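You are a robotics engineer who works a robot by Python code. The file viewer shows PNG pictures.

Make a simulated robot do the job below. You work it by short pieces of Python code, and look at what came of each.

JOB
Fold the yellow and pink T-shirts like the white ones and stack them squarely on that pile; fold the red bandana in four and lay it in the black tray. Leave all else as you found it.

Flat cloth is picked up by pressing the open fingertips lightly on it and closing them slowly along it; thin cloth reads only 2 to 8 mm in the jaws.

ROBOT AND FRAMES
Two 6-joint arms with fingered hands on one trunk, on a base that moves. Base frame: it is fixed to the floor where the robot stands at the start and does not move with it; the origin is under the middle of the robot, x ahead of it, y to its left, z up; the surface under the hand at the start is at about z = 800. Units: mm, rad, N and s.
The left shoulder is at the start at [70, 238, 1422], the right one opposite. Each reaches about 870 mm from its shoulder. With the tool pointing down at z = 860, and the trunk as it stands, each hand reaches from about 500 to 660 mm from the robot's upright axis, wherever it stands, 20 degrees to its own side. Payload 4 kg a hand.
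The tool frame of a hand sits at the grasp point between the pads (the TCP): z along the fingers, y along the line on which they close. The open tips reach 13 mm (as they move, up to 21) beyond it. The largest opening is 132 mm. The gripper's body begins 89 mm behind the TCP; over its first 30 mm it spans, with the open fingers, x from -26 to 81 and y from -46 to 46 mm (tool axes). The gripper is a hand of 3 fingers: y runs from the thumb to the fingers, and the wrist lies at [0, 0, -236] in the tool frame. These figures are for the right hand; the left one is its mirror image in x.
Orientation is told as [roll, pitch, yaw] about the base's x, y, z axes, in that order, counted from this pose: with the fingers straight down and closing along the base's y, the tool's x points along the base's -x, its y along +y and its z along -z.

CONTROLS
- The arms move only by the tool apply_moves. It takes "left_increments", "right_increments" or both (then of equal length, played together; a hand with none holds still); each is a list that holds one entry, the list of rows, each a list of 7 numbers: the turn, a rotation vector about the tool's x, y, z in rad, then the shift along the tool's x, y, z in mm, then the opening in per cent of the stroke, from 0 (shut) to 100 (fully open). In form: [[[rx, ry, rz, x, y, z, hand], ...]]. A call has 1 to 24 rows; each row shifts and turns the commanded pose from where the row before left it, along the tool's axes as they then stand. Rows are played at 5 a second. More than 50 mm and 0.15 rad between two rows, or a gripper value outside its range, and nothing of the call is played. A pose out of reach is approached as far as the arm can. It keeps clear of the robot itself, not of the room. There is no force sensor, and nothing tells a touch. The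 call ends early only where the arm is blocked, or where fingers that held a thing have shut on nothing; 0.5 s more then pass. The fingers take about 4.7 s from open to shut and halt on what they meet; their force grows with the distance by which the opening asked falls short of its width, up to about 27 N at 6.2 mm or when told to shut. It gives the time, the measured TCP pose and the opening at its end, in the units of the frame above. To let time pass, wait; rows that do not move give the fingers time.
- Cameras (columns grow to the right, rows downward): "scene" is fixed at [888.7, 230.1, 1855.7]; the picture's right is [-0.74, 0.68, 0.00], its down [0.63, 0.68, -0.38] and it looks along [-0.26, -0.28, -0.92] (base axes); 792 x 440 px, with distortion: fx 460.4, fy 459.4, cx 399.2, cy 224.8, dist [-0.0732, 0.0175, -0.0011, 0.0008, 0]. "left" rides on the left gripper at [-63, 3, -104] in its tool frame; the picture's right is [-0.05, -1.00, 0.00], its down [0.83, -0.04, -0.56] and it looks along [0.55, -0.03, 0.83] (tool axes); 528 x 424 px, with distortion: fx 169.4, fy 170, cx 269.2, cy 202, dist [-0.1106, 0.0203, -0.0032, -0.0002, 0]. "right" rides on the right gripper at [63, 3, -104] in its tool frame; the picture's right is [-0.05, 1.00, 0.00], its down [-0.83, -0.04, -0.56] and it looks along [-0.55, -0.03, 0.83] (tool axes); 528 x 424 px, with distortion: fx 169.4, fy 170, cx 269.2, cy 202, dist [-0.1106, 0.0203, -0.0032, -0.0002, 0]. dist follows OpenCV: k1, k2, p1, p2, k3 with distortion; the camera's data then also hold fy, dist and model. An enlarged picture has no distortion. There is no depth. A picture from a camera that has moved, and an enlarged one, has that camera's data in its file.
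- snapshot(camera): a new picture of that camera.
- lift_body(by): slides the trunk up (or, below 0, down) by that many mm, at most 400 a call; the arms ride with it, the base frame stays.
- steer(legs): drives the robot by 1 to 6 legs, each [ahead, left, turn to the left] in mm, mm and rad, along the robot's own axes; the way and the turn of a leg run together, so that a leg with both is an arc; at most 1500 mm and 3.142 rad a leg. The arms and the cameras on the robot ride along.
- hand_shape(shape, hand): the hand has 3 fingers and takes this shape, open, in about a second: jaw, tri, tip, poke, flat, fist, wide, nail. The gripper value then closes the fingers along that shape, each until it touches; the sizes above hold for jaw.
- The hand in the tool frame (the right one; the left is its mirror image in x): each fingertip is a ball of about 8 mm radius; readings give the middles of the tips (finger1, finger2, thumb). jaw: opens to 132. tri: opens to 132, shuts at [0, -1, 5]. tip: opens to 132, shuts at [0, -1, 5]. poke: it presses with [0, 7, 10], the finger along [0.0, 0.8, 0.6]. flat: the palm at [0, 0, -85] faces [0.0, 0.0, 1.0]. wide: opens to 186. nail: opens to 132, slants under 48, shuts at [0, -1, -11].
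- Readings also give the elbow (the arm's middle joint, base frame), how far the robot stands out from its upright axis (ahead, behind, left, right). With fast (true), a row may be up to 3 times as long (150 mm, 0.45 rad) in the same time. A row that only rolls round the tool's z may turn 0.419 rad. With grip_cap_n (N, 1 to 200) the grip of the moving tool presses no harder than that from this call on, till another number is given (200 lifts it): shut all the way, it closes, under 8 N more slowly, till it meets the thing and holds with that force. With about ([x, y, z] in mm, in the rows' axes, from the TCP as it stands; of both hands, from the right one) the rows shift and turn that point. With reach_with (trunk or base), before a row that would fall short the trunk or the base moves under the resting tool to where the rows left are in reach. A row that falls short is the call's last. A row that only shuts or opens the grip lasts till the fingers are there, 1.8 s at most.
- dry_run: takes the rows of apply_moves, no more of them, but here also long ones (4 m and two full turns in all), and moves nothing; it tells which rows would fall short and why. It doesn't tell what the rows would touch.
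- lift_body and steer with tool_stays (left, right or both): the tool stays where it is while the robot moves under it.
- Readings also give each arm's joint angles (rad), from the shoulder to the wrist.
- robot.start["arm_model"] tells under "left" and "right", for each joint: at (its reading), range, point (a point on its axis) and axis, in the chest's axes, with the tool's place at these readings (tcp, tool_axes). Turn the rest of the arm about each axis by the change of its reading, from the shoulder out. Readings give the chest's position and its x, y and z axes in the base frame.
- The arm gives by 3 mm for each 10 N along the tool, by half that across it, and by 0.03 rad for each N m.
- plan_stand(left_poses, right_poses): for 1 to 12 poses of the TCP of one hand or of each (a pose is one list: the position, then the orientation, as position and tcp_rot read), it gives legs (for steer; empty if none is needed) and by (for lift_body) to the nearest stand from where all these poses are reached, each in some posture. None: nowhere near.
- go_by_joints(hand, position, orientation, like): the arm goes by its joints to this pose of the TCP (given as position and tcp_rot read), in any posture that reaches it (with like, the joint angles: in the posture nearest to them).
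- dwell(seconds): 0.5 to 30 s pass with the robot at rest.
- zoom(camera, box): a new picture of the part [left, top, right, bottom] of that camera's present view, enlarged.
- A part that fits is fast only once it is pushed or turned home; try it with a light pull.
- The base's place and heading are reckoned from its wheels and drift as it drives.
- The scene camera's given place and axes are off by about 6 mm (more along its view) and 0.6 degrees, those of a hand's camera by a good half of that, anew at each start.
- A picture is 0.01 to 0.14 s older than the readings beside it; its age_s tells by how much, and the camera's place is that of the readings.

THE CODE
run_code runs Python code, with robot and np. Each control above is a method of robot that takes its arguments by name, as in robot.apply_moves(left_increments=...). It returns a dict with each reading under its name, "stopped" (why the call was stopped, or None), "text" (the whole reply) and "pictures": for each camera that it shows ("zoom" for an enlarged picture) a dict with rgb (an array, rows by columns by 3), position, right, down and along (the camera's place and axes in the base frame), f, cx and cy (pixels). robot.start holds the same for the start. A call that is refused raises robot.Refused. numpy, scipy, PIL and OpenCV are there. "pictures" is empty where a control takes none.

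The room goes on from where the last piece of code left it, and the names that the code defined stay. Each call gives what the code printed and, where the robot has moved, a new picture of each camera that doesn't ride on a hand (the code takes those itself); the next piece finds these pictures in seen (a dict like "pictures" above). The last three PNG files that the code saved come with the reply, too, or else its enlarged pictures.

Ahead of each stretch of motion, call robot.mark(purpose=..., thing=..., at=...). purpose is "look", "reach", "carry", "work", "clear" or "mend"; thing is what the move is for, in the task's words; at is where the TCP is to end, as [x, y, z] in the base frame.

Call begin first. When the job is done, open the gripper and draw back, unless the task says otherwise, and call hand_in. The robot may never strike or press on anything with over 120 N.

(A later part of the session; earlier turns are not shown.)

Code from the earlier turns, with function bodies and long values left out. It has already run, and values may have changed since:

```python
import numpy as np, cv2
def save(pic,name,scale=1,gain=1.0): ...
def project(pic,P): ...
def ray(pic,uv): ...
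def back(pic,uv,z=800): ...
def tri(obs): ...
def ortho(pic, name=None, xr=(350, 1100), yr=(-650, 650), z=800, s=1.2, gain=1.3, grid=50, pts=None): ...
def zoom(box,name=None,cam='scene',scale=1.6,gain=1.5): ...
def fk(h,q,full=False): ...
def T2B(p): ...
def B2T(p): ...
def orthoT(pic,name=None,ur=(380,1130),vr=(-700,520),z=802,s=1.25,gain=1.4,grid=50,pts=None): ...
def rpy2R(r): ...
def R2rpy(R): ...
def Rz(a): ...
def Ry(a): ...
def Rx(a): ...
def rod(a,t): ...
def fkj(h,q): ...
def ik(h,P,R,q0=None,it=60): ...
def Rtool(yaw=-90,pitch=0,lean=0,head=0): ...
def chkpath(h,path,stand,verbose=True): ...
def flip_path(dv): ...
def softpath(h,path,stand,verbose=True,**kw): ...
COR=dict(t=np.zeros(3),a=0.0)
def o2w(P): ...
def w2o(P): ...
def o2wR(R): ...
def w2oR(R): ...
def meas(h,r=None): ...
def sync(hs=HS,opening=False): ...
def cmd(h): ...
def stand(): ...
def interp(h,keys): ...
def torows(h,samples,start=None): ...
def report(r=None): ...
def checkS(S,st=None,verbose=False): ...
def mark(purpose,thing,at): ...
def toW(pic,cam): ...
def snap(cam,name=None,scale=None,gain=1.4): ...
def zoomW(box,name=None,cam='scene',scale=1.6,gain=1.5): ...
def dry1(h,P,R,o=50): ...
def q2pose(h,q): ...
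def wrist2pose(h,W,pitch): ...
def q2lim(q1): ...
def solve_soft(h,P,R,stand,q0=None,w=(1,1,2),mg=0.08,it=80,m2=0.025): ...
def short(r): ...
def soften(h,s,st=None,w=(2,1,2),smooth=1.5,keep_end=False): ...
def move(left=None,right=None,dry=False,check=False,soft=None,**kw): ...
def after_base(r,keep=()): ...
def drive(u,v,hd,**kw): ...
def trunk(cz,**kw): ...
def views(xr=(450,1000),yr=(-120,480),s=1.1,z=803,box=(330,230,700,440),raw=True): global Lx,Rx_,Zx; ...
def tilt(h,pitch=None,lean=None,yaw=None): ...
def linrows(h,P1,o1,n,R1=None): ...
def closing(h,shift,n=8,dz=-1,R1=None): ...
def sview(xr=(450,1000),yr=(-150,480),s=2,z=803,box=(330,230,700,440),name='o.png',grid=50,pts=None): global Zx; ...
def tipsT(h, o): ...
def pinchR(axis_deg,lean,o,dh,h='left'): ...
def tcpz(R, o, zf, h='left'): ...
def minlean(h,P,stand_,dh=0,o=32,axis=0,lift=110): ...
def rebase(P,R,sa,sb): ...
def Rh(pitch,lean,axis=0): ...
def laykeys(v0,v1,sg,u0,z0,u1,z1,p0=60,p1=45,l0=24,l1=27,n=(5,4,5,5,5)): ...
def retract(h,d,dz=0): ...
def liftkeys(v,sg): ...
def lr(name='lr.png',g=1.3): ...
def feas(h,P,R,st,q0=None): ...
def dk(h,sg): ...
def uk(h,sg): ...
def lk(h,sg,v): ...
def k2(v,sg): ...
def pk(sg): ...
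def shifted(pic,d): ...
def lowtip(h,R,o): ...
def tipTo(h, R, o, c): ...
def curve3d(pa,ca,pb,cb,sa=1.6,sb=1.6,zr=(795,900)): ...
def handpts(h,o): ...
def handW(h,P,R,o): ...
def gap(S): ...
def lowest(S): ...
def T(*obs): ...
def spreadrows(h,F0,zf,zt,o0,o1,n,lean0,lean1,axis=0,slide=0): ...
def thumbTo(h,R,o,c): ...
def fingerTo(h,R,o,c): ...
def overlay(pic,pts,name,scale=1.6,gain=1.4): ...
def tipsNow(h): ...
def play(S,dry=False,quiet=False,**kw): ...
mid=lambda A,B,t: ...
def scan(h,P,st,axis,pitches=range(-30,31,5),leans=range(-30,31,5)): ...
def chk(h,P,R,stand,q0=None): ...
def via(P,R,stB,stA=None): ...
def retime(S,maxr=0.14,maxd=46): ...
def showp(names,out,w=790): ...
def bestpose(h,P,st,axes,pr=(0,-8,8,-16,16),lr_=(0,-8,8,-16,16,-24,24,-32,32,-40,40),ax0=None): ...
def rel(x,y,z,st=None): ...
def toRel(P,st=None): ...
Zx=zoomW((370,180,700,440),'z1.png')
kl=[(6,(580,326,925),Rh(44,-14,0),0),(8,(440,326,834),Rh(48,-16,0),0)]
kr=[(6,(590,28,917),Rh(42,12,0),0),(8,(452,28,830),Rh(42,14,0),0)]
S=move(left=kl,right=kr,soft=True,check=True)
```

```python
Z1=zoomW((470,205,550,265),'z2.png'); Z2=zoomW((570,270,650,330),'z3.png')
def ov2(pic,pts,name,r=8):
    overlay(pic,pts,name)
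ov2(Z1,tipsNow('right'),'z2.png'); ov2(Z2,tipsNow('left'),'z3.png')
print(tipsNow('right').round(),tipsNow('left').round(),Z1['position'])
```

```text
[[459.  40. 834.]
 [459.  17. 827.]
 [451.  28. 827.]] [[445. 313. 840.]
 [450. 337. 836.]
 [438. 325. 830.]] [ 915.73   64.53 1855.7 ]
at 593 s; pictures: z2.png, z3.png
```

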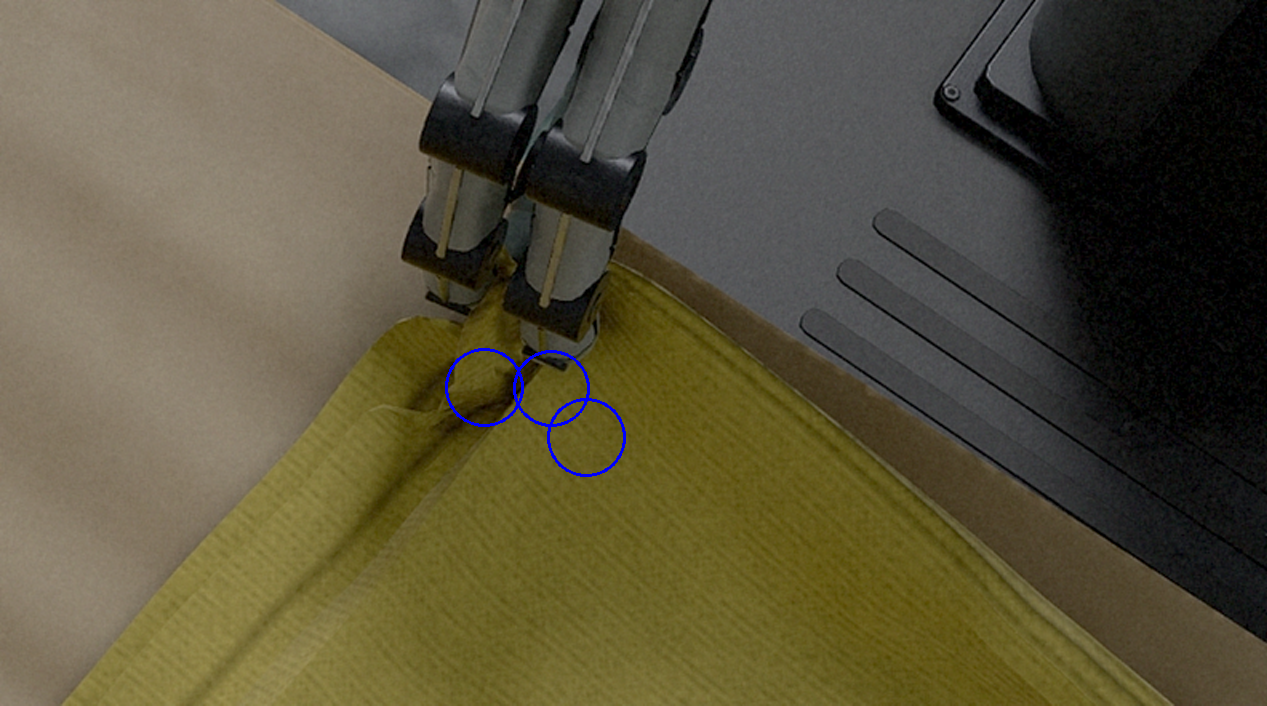

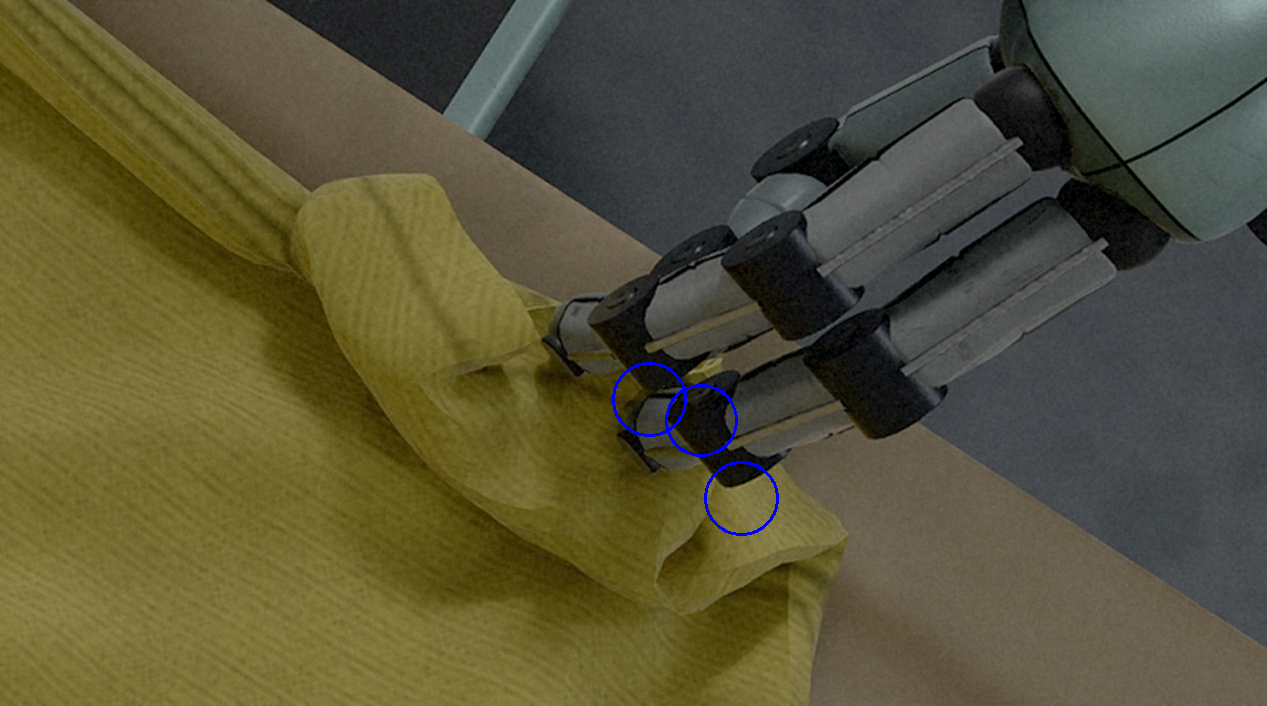

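```python
tr=tipsNow('right'); tl=tipsNow('left')
for pic,uv,P in ((Z1,(560,325),tr[0]),(Z1,(460,272),tr[1]),(Z2,(588,335),tl[0]),(Z2,(664,430),tl[1])):
    print(np.round(P-back(pic,[np.array(uv)/1.6],P[2])[0],1))
Zo=ortho(Zx,'o.png',xr=(380,860),yr=(-60,440),z=805,s=2.4,gain=1.5)
```

```text
[17.8 17.3  0. ]
[18.7 17.8 -0. ]
[ 4.5 15.5  0. ]
[ 3.3 18.4 -0. ]
at 593 s; pictures: o.png
```

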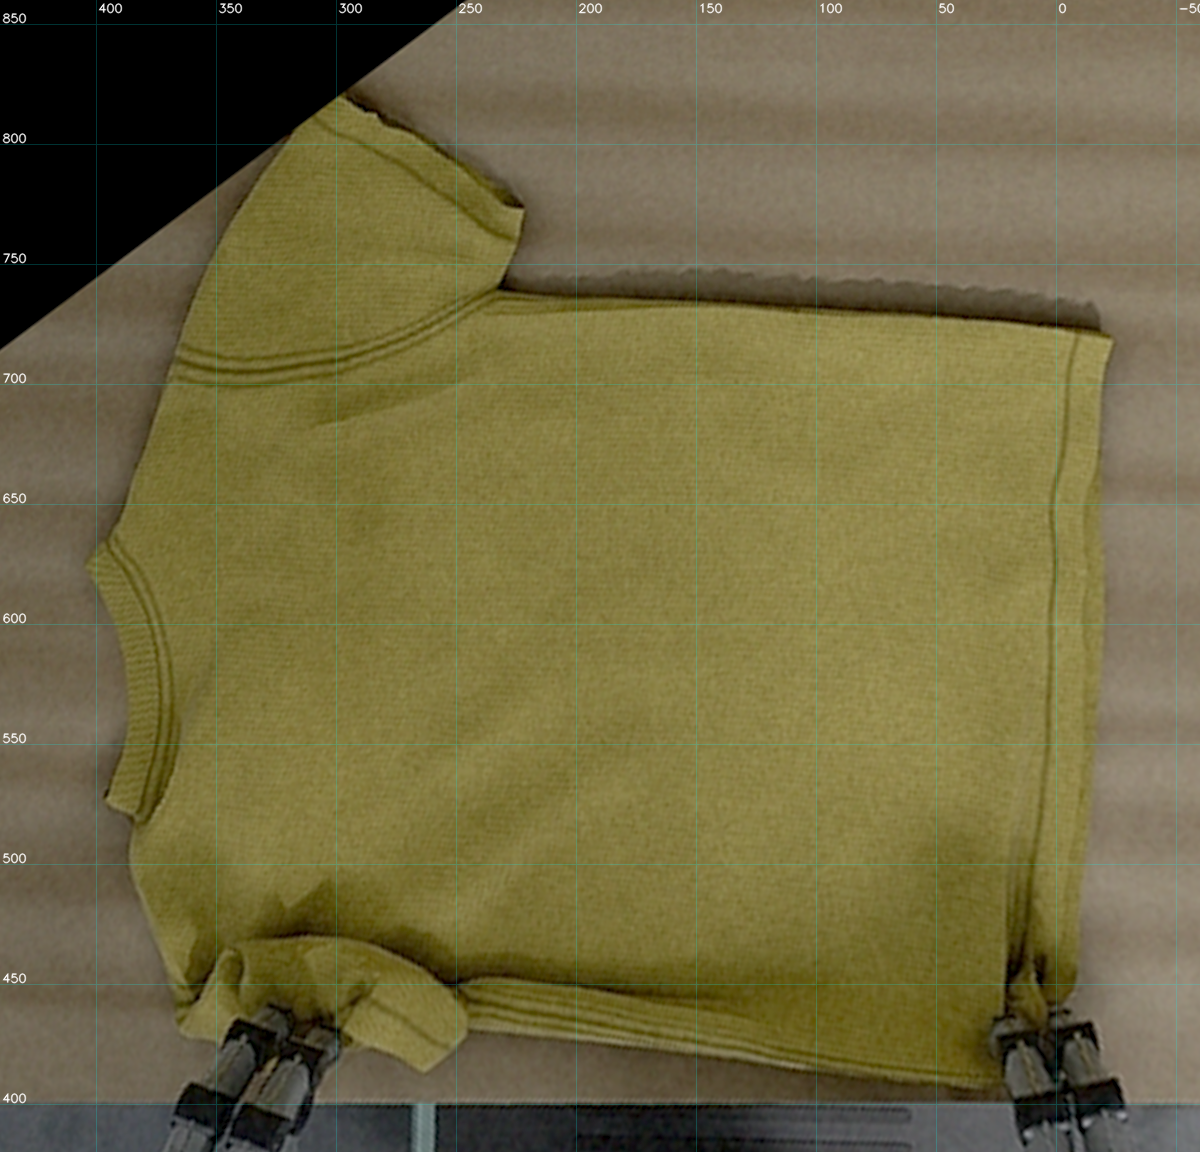

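```python
def recal(A,B,rot=True):
    A=np.array(A,float)[:,:2]; B=np.array(B,float)[:,:2]; a0=A.mean(0); b0=B.mean(0); X=A-a0; Y=B-b0
    th=np.arctan2((X[:,0]*Y[:,1]-X[:,1]*Y[:,0]).sum(),(X*Y).sum()) if rot else 0.0
    Rm=Rz(th); t=np.append(b0,0)-Rm@np.append(a0,0)
    COR['t']=Rm@COR['t']+t; COR['a']+=th
    print('recal',round(np.degrees(th),2),np.round(b0-a0,1),'res',np.round((X@Rm[:2,:2].T-Y),1).tolist())
A=[tr[0],tr[1],tl[0],tl[1]]
B=[back(p,[np.array(uv)/1.6],P[2])[0] for p,uv,P in ((Z1,(560,325),tr[0]),(Z1,(460,272),tr[1]),(Z2,(588,335),tl[0]),(Z2,(664,430),tl[1]))]
recal(A,B); report()
views(xr=(350,950),yr=(-40,500),s=1.1,z=805,box=(370,180,700,440))
```

```text
recal -2.78 [-11.1 -17.2] res [[0.1, -0.0], [-0.1, 0.4], [0.0, -1.5], [0.0, 1.1]]
l [436.4 308.6 834.6] err [ 0.2 -0.6  0.6] rot [ 0.  0. -0.] open 7.0 tips [[-12.1, 6.9, 3.5], [13.0, 8.2, 2.8], [0.5, -5.2, 1.5]]
r [434.7  10.7 829.5] err [ 1.  -0.3 -0.5] rot [ 0.   -0.   -0.01] open 1.6 tips [[11.3, 7.0, 3.6], [-11.9, 3.2, 2.9], [0.1, -3.4, 0.5]]
stand [  87.2  172.5   -1.5 1482.4] t 593.5 stopped None
at 593 s; pictures: l.png, z1.png, o.png
```

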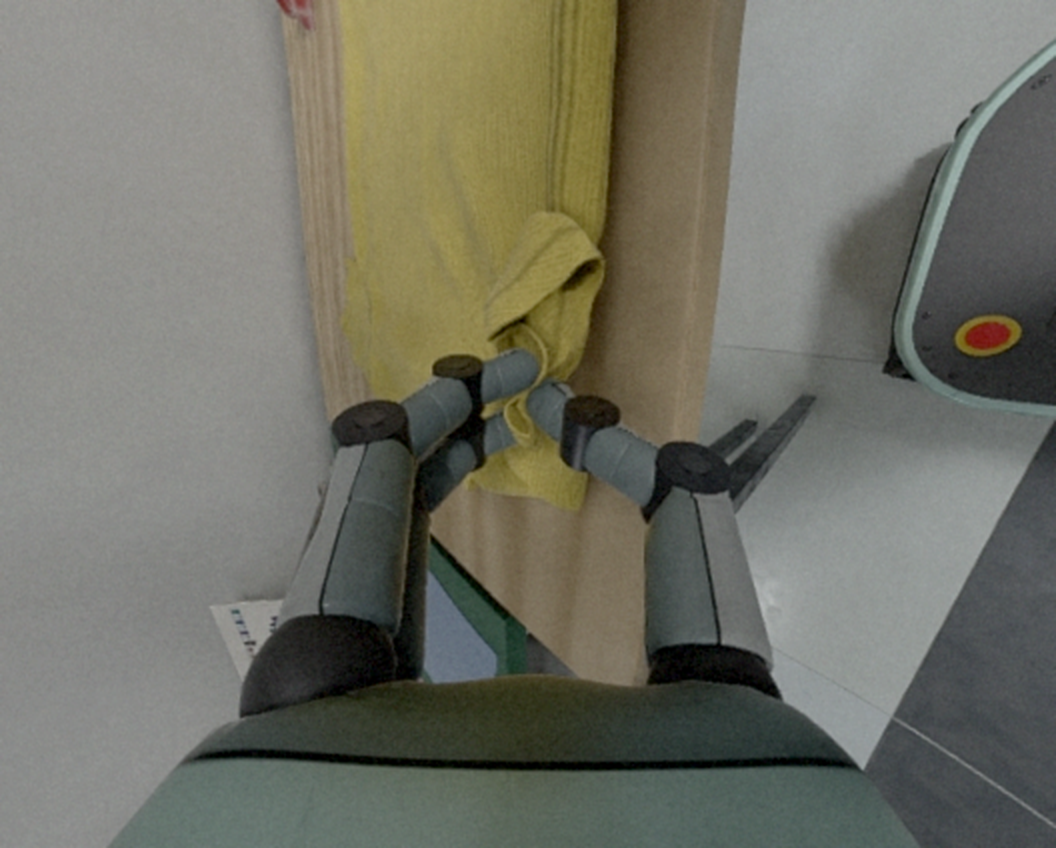

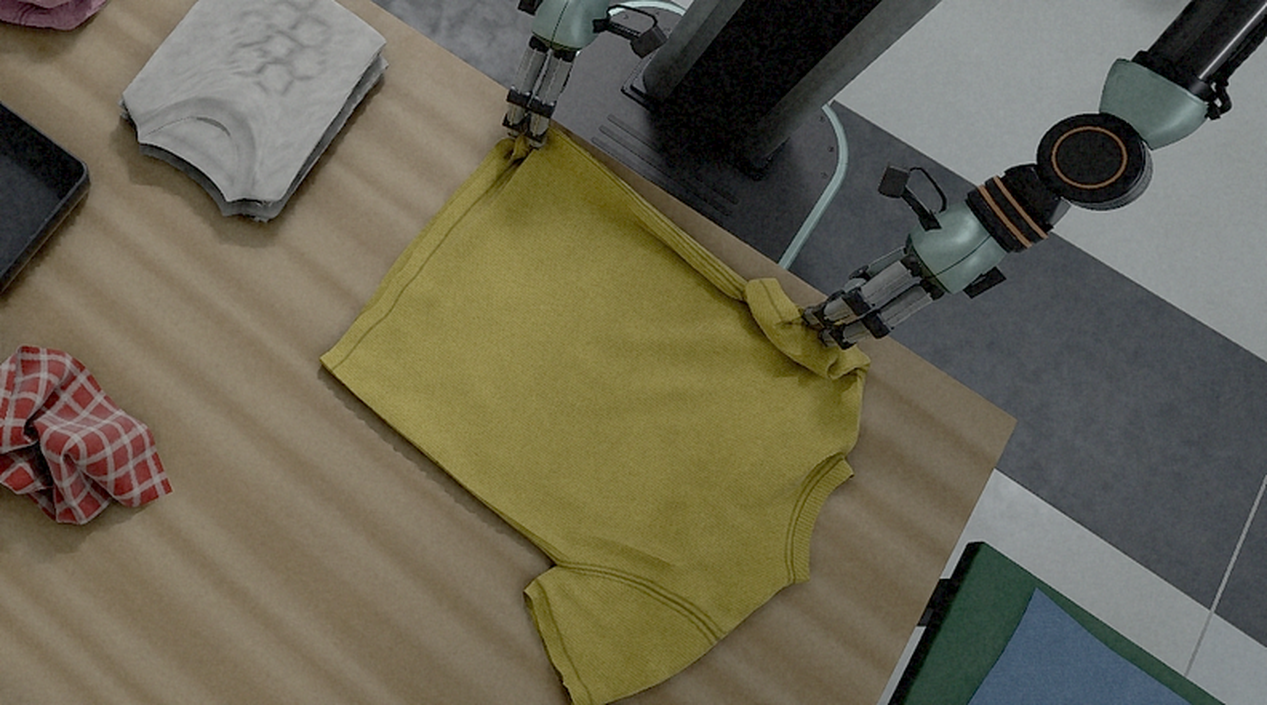

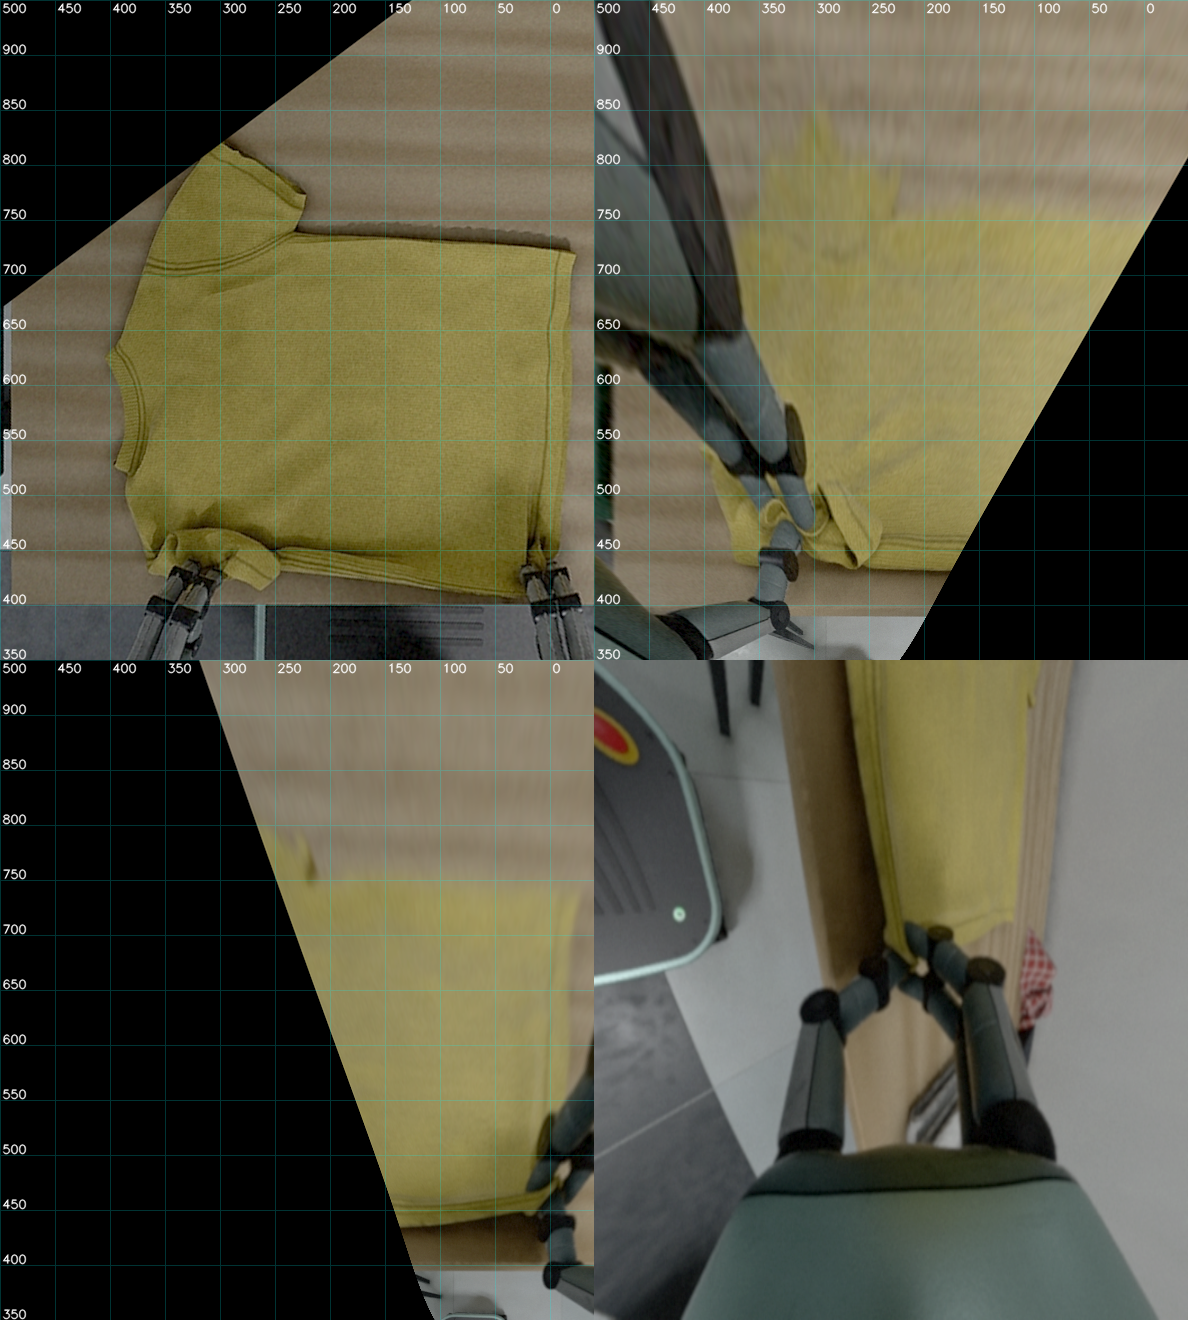

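```python
kl=[(4,(456,309,858),Rh(28,-16,0),0),(4,(494,308,870),Rh(4,-16,0),0)]
kr=[(4,(452,11,850),Rh(24,14,0),0),(4,(484,11,860),Rh(2,14,0),0)]
for cz in (1340,1300):
    st=stand()[:3]+(cz,)
    print(cz,[feas(h,k[-1][1],k[-1][2],st) for h,k in (('left',kl),('right',kr))],[p for p in range(0,-70,-5) if feas('left',(558,308,826),Rh(p,-18,0),st)][-1:],[p for p in range(0,-70,-5) if feas('right',(538,11,824),Rh(p,16,0),st)][-1:])
S=move(left=kl,right=kr,soft=True,check=True)
mark('work','yellow T-shirt, first side',kl[-1][1])
play(S)
trunk(1325,tool_stays='both')
views(xr=(350,950),yr=(-40,500),s=1.1,z=805,box=(370,180,700,440)); lr()
```

```text
1340 [np.True_, np.True_] [-35] [-40]
1300 [np.False_, np.False_] [-5] [-5]
left rows 8 max step 12.3 0.129 max dq 0.3 margin (np.float64(0.07), 4, [-0.35, -0.09, 0.0, 1.69, 0.24, -0.99, -0.17])
right rows 8 max step 10.3 0.118 max dq 0.16 margin (np.float64(0.07), 0, [-0.49, -0.09, 0.0, 1.57, 0.47, -0.45, -0.5])
l [494.4 306.6 870.3] err [ 0.4 -1.4  0.3] rot [0. 0. 0.] open 6.5 tips [[-12.1, 6.9, 3.5], [12.2, 6.5, 2.5], [0.5, -5.2, 1.5]]
r [484.3  10.2 860.4] err [ 0.3 -0.8  0.4] rot [-0. -0. -0.] open 1.4 tips [[11.3, 7.0, 3.6], [-11.9, 3.2, 2.9], [0.1, -3.4, 0.5]]
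stand [  87.2  172.5   -1.5 1482.4] t 595.6 stopped None
l [495.6 306.8 870.1] err [0. 0. 0.] rot [0. 0. 0.] open 6.5 tips [[-12.1, 6.9, 3.5], [12.2, 6.5, 2.5], [0.5, -5.2, 1.5]]
r [485.4  10.3 860. ] err [0. 0. 0.] rot [0. 0. 0.] open 1.4 tips [[11.3, 7.0, 3.6], [-11.9, 3.2, 2.9], [0.1, -3.4, 0.5]]
stand [  87.2  172.5   -1.5 1326.1] t 598.8 stopped None
at 599 s; pictures: scene, z1.png, o.png, lr.png
```

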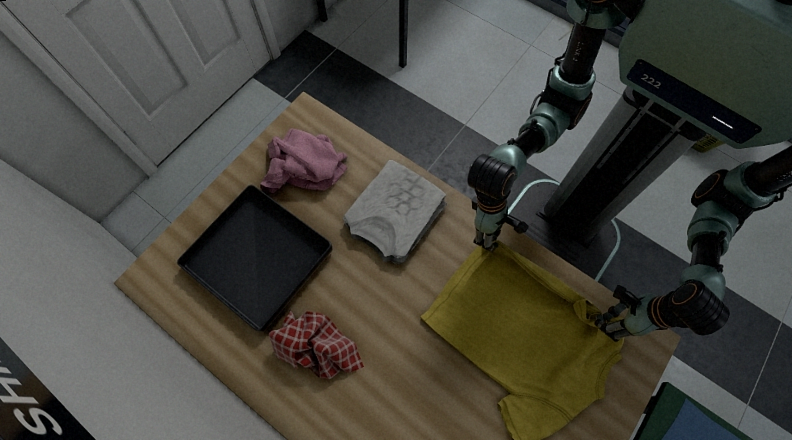

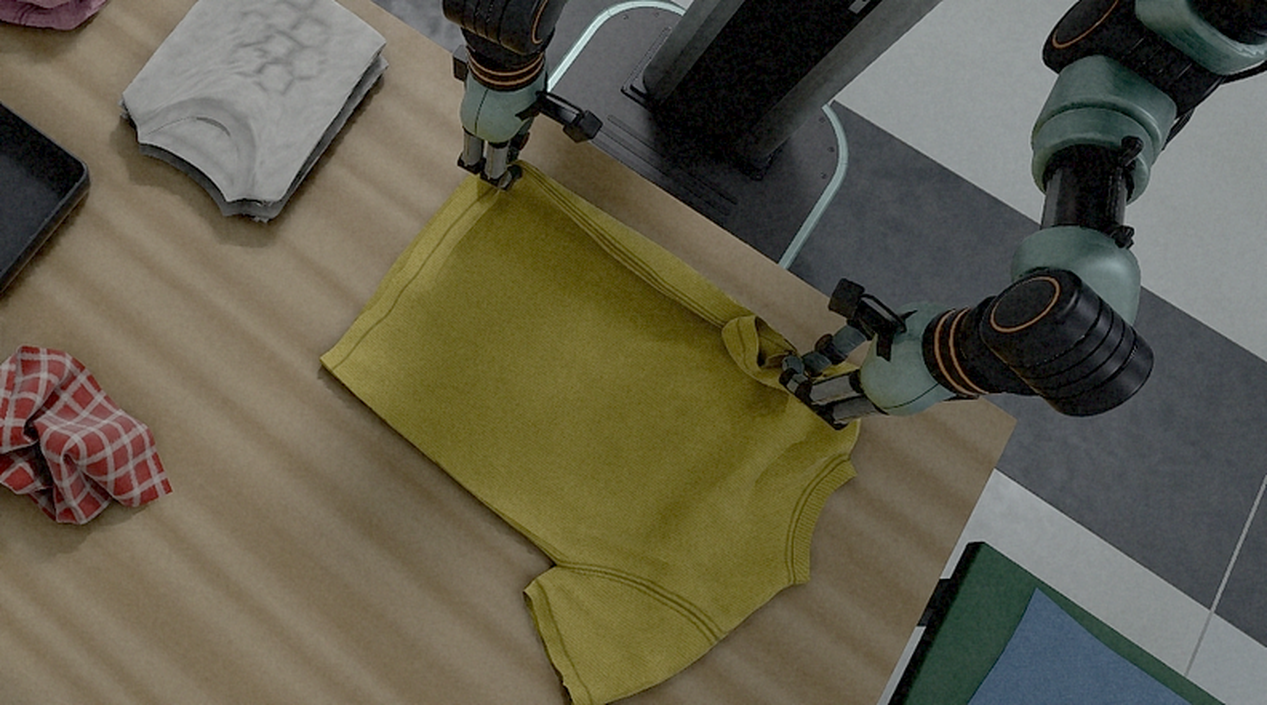

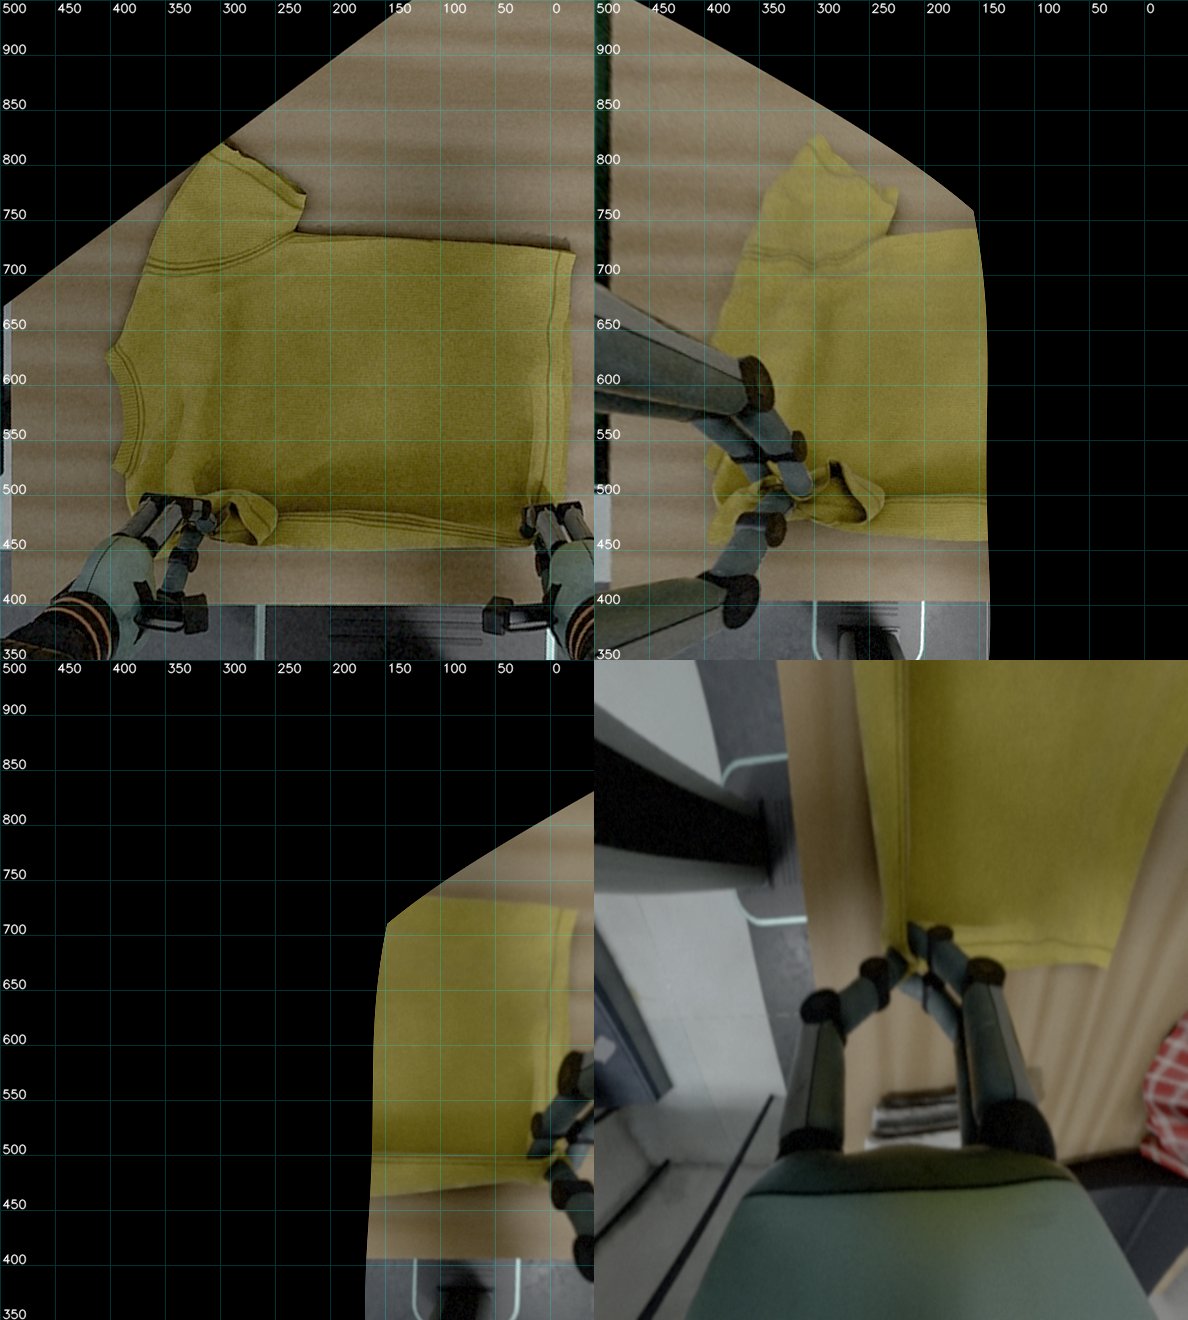

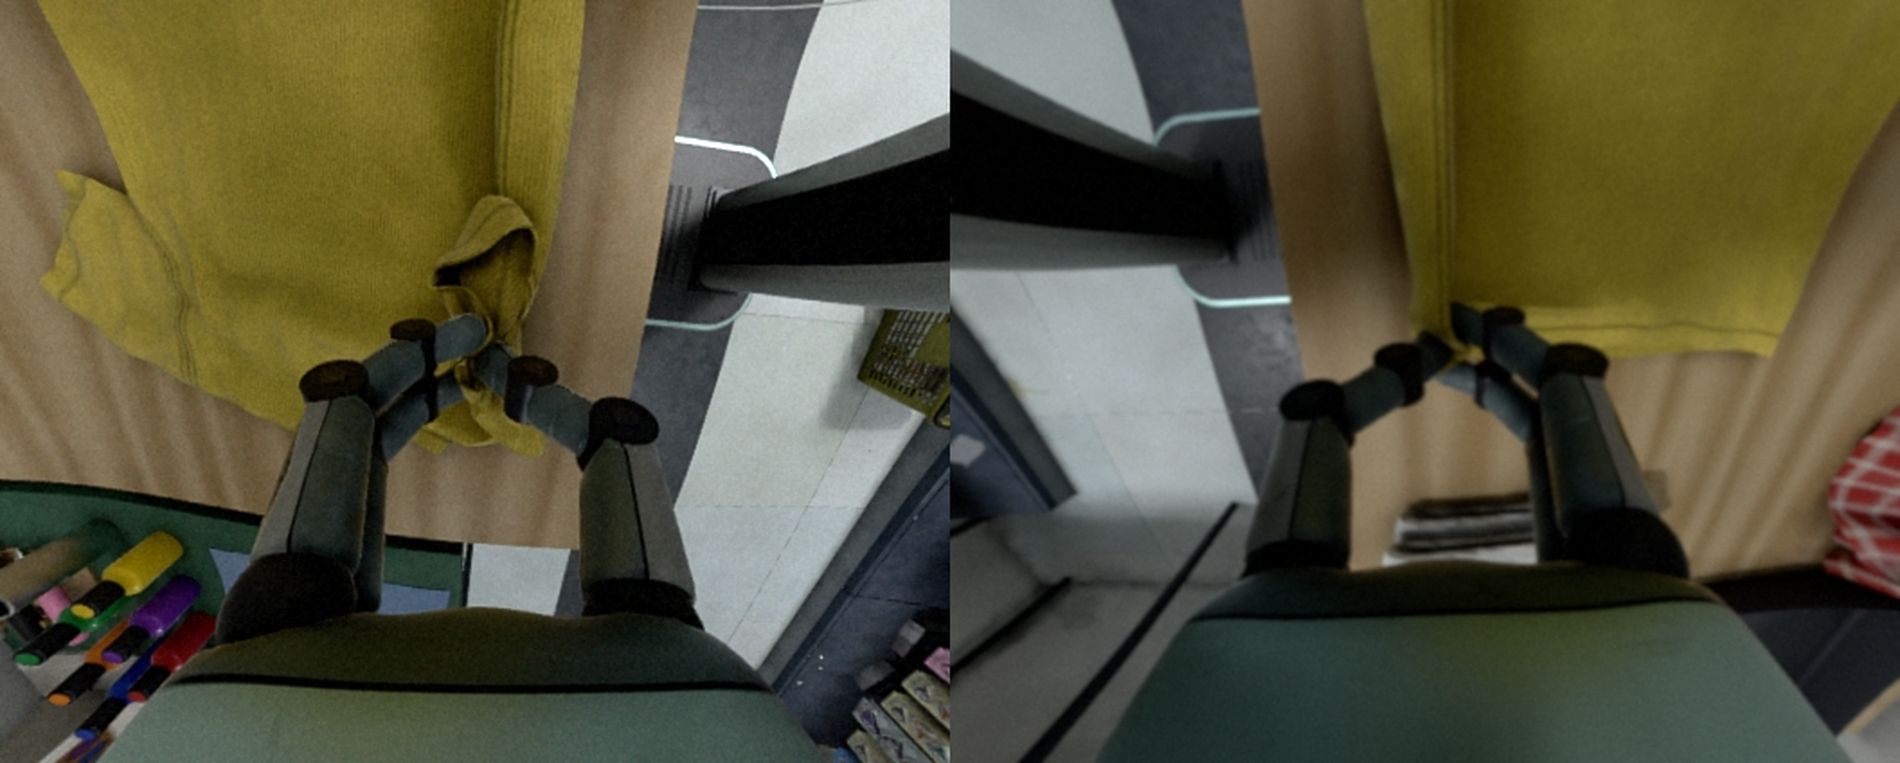

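```python
kl=[(4,(538,307,862),Rh(-14,-17,0),0),(5,(570,307,829),Rh(-32,-18,0),0)]
kr=[(4,(524,10,854),Rh(-14,15,0),0),(5,(552,10,826),Rh(-34,16,0),0)]
S=move(left=kl,right=kr,soft=True,check=True); print(lowest(S))
mark('work','yellow T-shirt, first side',kl[-1][1])
play(S)
views(xr=(400,860),yr=(-60,440),s=1.25,z=807,box=(400,200,680,440)); lr()
```

```text
left rows 9 max step 13.0 0.207 max dq 0.42 margin (np.float64(0.06), 7, [0.55, 0.04, 0.0, 0.93, 0.56, -1.95, 0.23])
right rows 9 max step 11.7 0.265 max dq 0.5 margin (np.float64(0.04), 7, [0.55, 0.04, 0.0, 0.93, 0.55, -1.97, 0.19])
{'left': [853, 850, 846, 842, 836, 828, 819, 811, 807], 'right': [843, 841, 838, 834, 829, 822, 814, 807, 805]}
l [569.3 306.8 828.6] err [-0.7 -0.2 -0.4] rot [-0. -0. -0.] open 6.5 tips [[-12.1, 6.9, 3.5], [12.2, 6.5, 2.5], [0.5, -5.2, 1.5]]
r [551.1  10.1 825.5] err [-0.9  0.1 -0.5] rot [ 0.01 -0.    0.  ] open 1.1 tips [[11.3, 7.0, 3.6], [-11.9, 3.2, 2.9], [0.2, -1.9, 0.1]]
stand [  87.2  172.5   -1.5 1326. ] t 602.2 stopped None
at 603 s; pictures: scene, z1.png, o.png, lr.png
```

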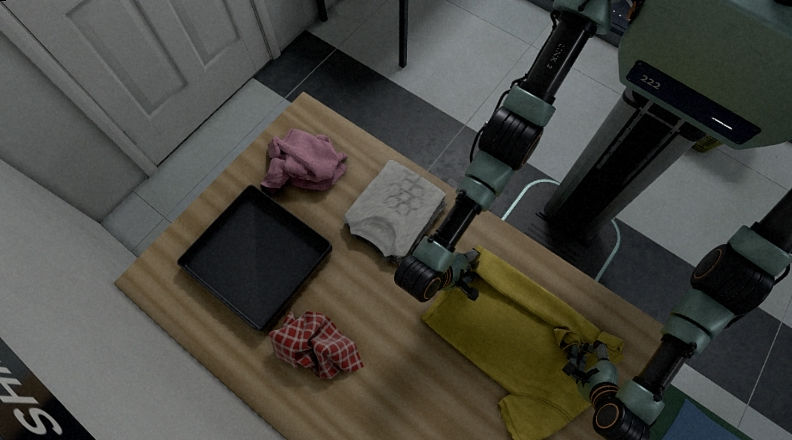

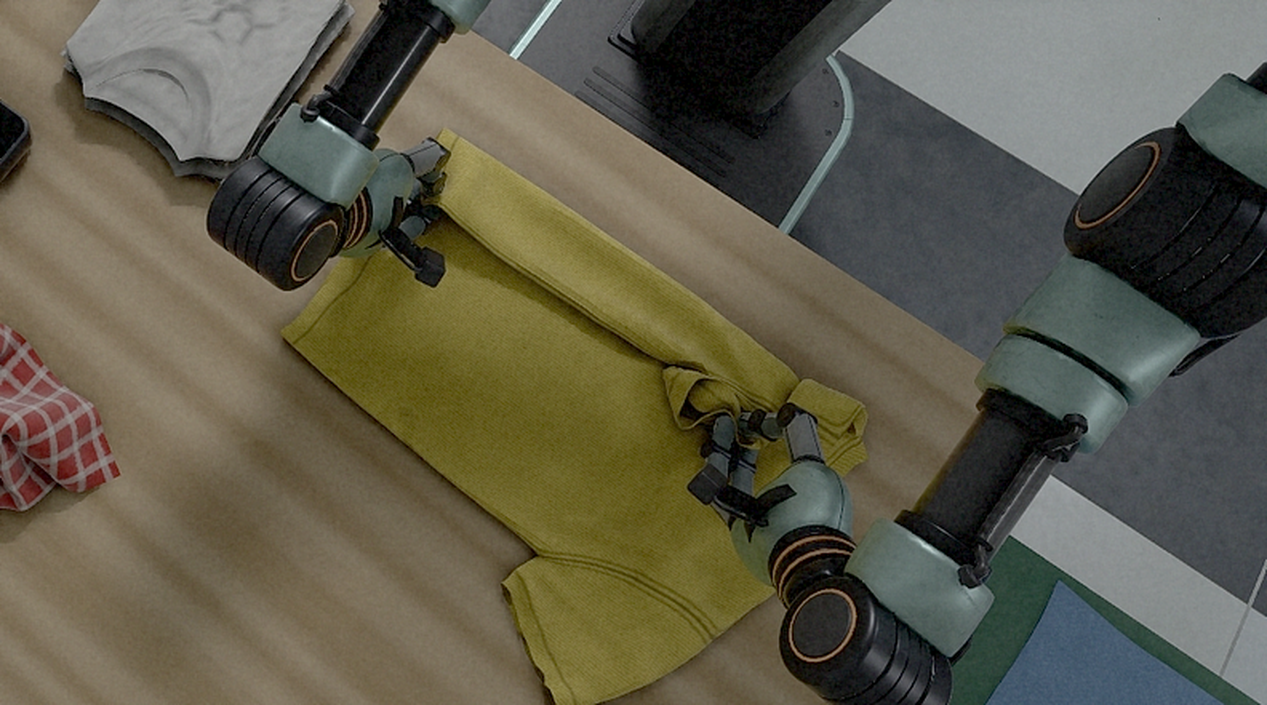

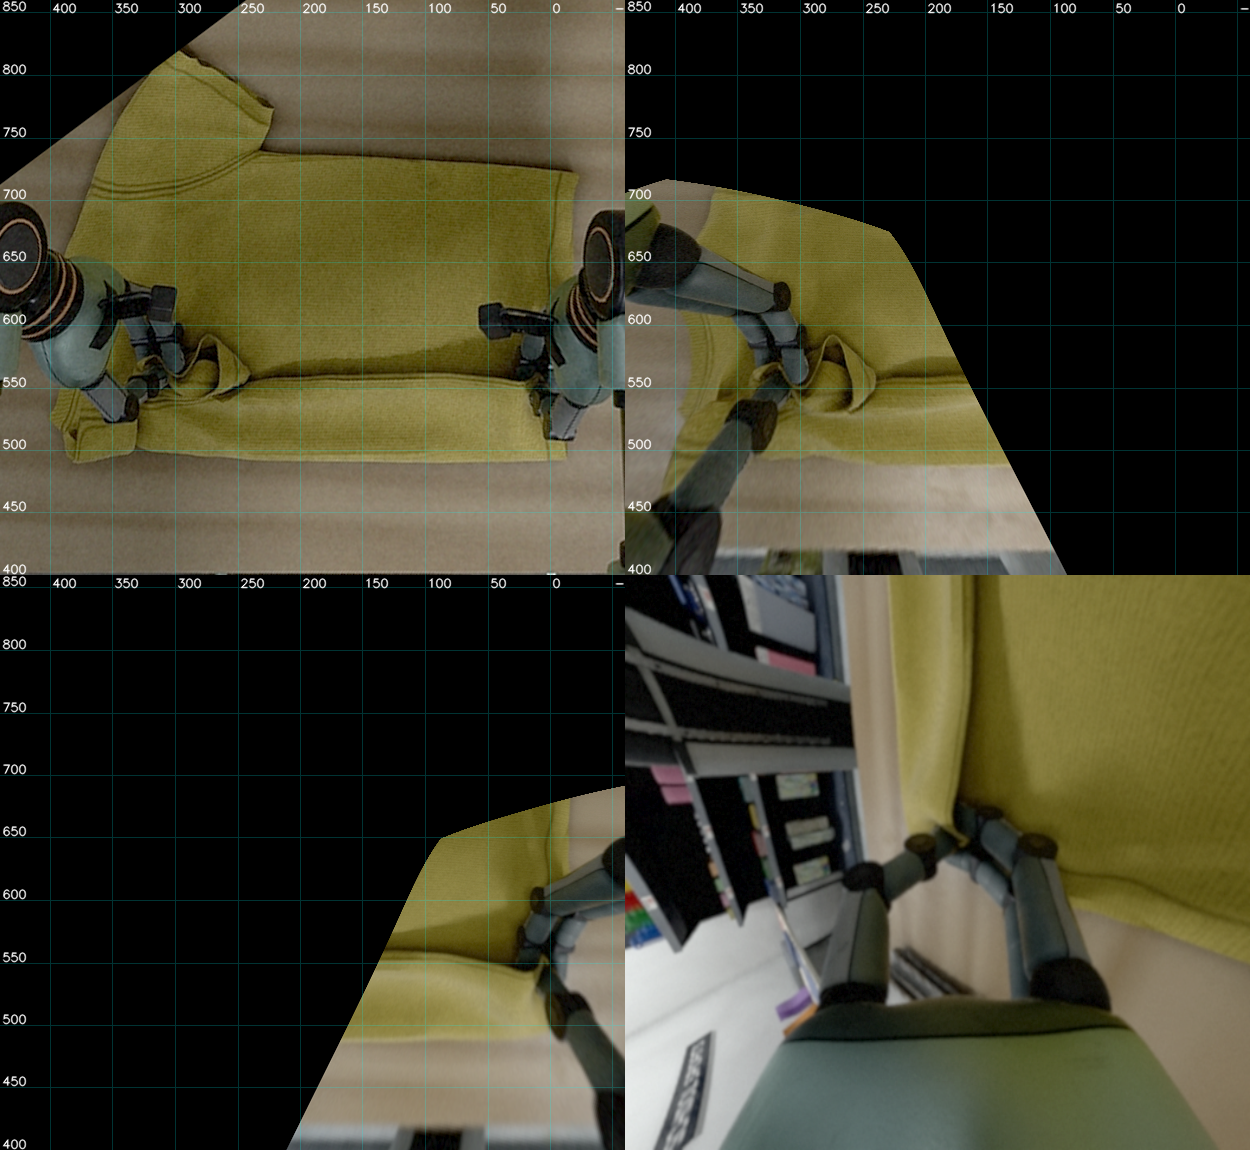

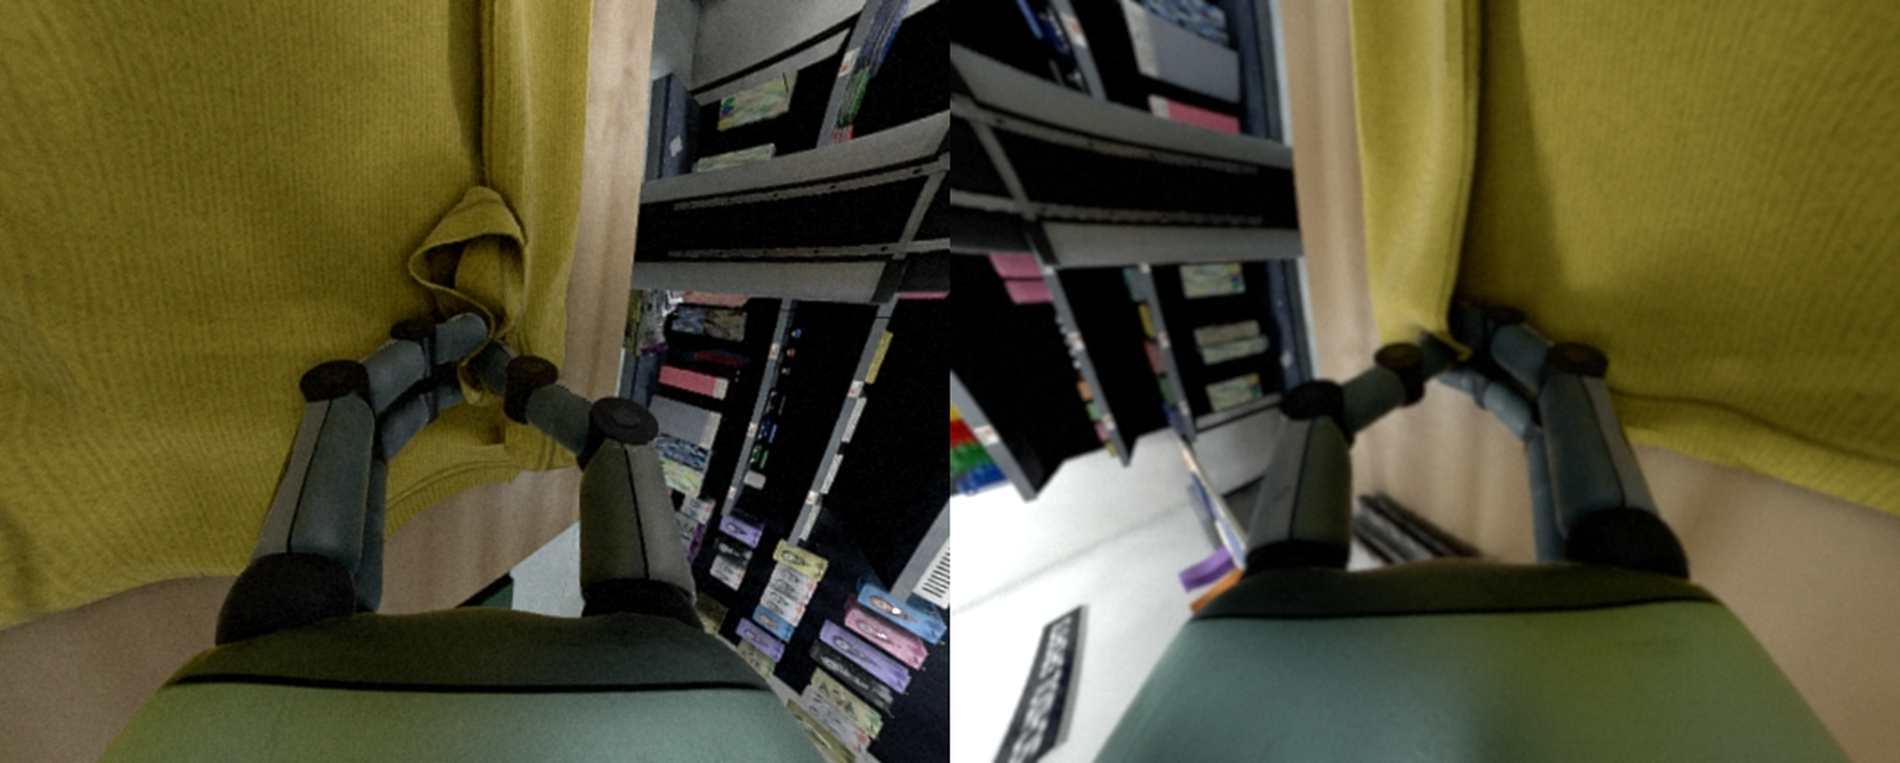

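```python
kl=[(5,(582,307,828),Rh(-16,-17,0),20),(3,(592,307,858),Rh(-8,-16,0),26),(5,(585,300,900),Rh(0,-14,0),26)]
kr=[(5,(566,10,825),Rh(-18,15,0),20),(3,(578,9,855),Rh(-8,14,0),26),(5,(580,15,900),Rh(0,14,0),26)]
S=move(left=kl,right=kr,soft=True,check=True); print(lowest(S))
mark('clear','yellow T-shirt, first side',kl[-1][1])
play(S)
views(xr=(400,860),yr=(-60,440),s=1.25,z=807,box=(400,200,680,440)); ZL=zoomW((190,90,380,290),'zl.png','left')
```

```text
left rows 13 max step 13.1 0.098 max dq 0.2 margin (np.float64(0.07), 1, [0.65, -0.01, 0.0, 0.77, 0.4, -1.94, 0.16])
right rows 13 max step 13.3 0.112 max dq 0.22 margin (np.float64(0.04), 2, [0.62, -0.03, 0.0, 0.83, 0.33, -1.96, 0.11])
{'left': [807, 806, 805, 805, 806, 813, 826, 838, 849, 861, 871, 880, 885], 'right': [804, 803, 802, 802, 802, 809, 823, 836, 847, 859, 870, 879, 885]}
l [583.2 300.2 900. ] err [-1.8  0.2  0. ] rot [-0.   -0.   -0.01] open 34.0 tips [[-11.7, 25.5, 4.9], [12.8, 24.8, 6.3], [-0.2, -26.7, 4.3]]
r [579.   14.8 899.8] err [-1.  -0.2 -0.2] rot [0. 0. 0.] open 32.7 tips [[11.7, 25.4, 5.8], [-12.5, 25.2, 5.6], [-1.1, -26.5, 4.2]]
stand [  87.2  172.5   -1.5 1326. ] t 605.6 stopped None
at 606 s; pictures: scene, z1.png, o.png, zl.png
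```

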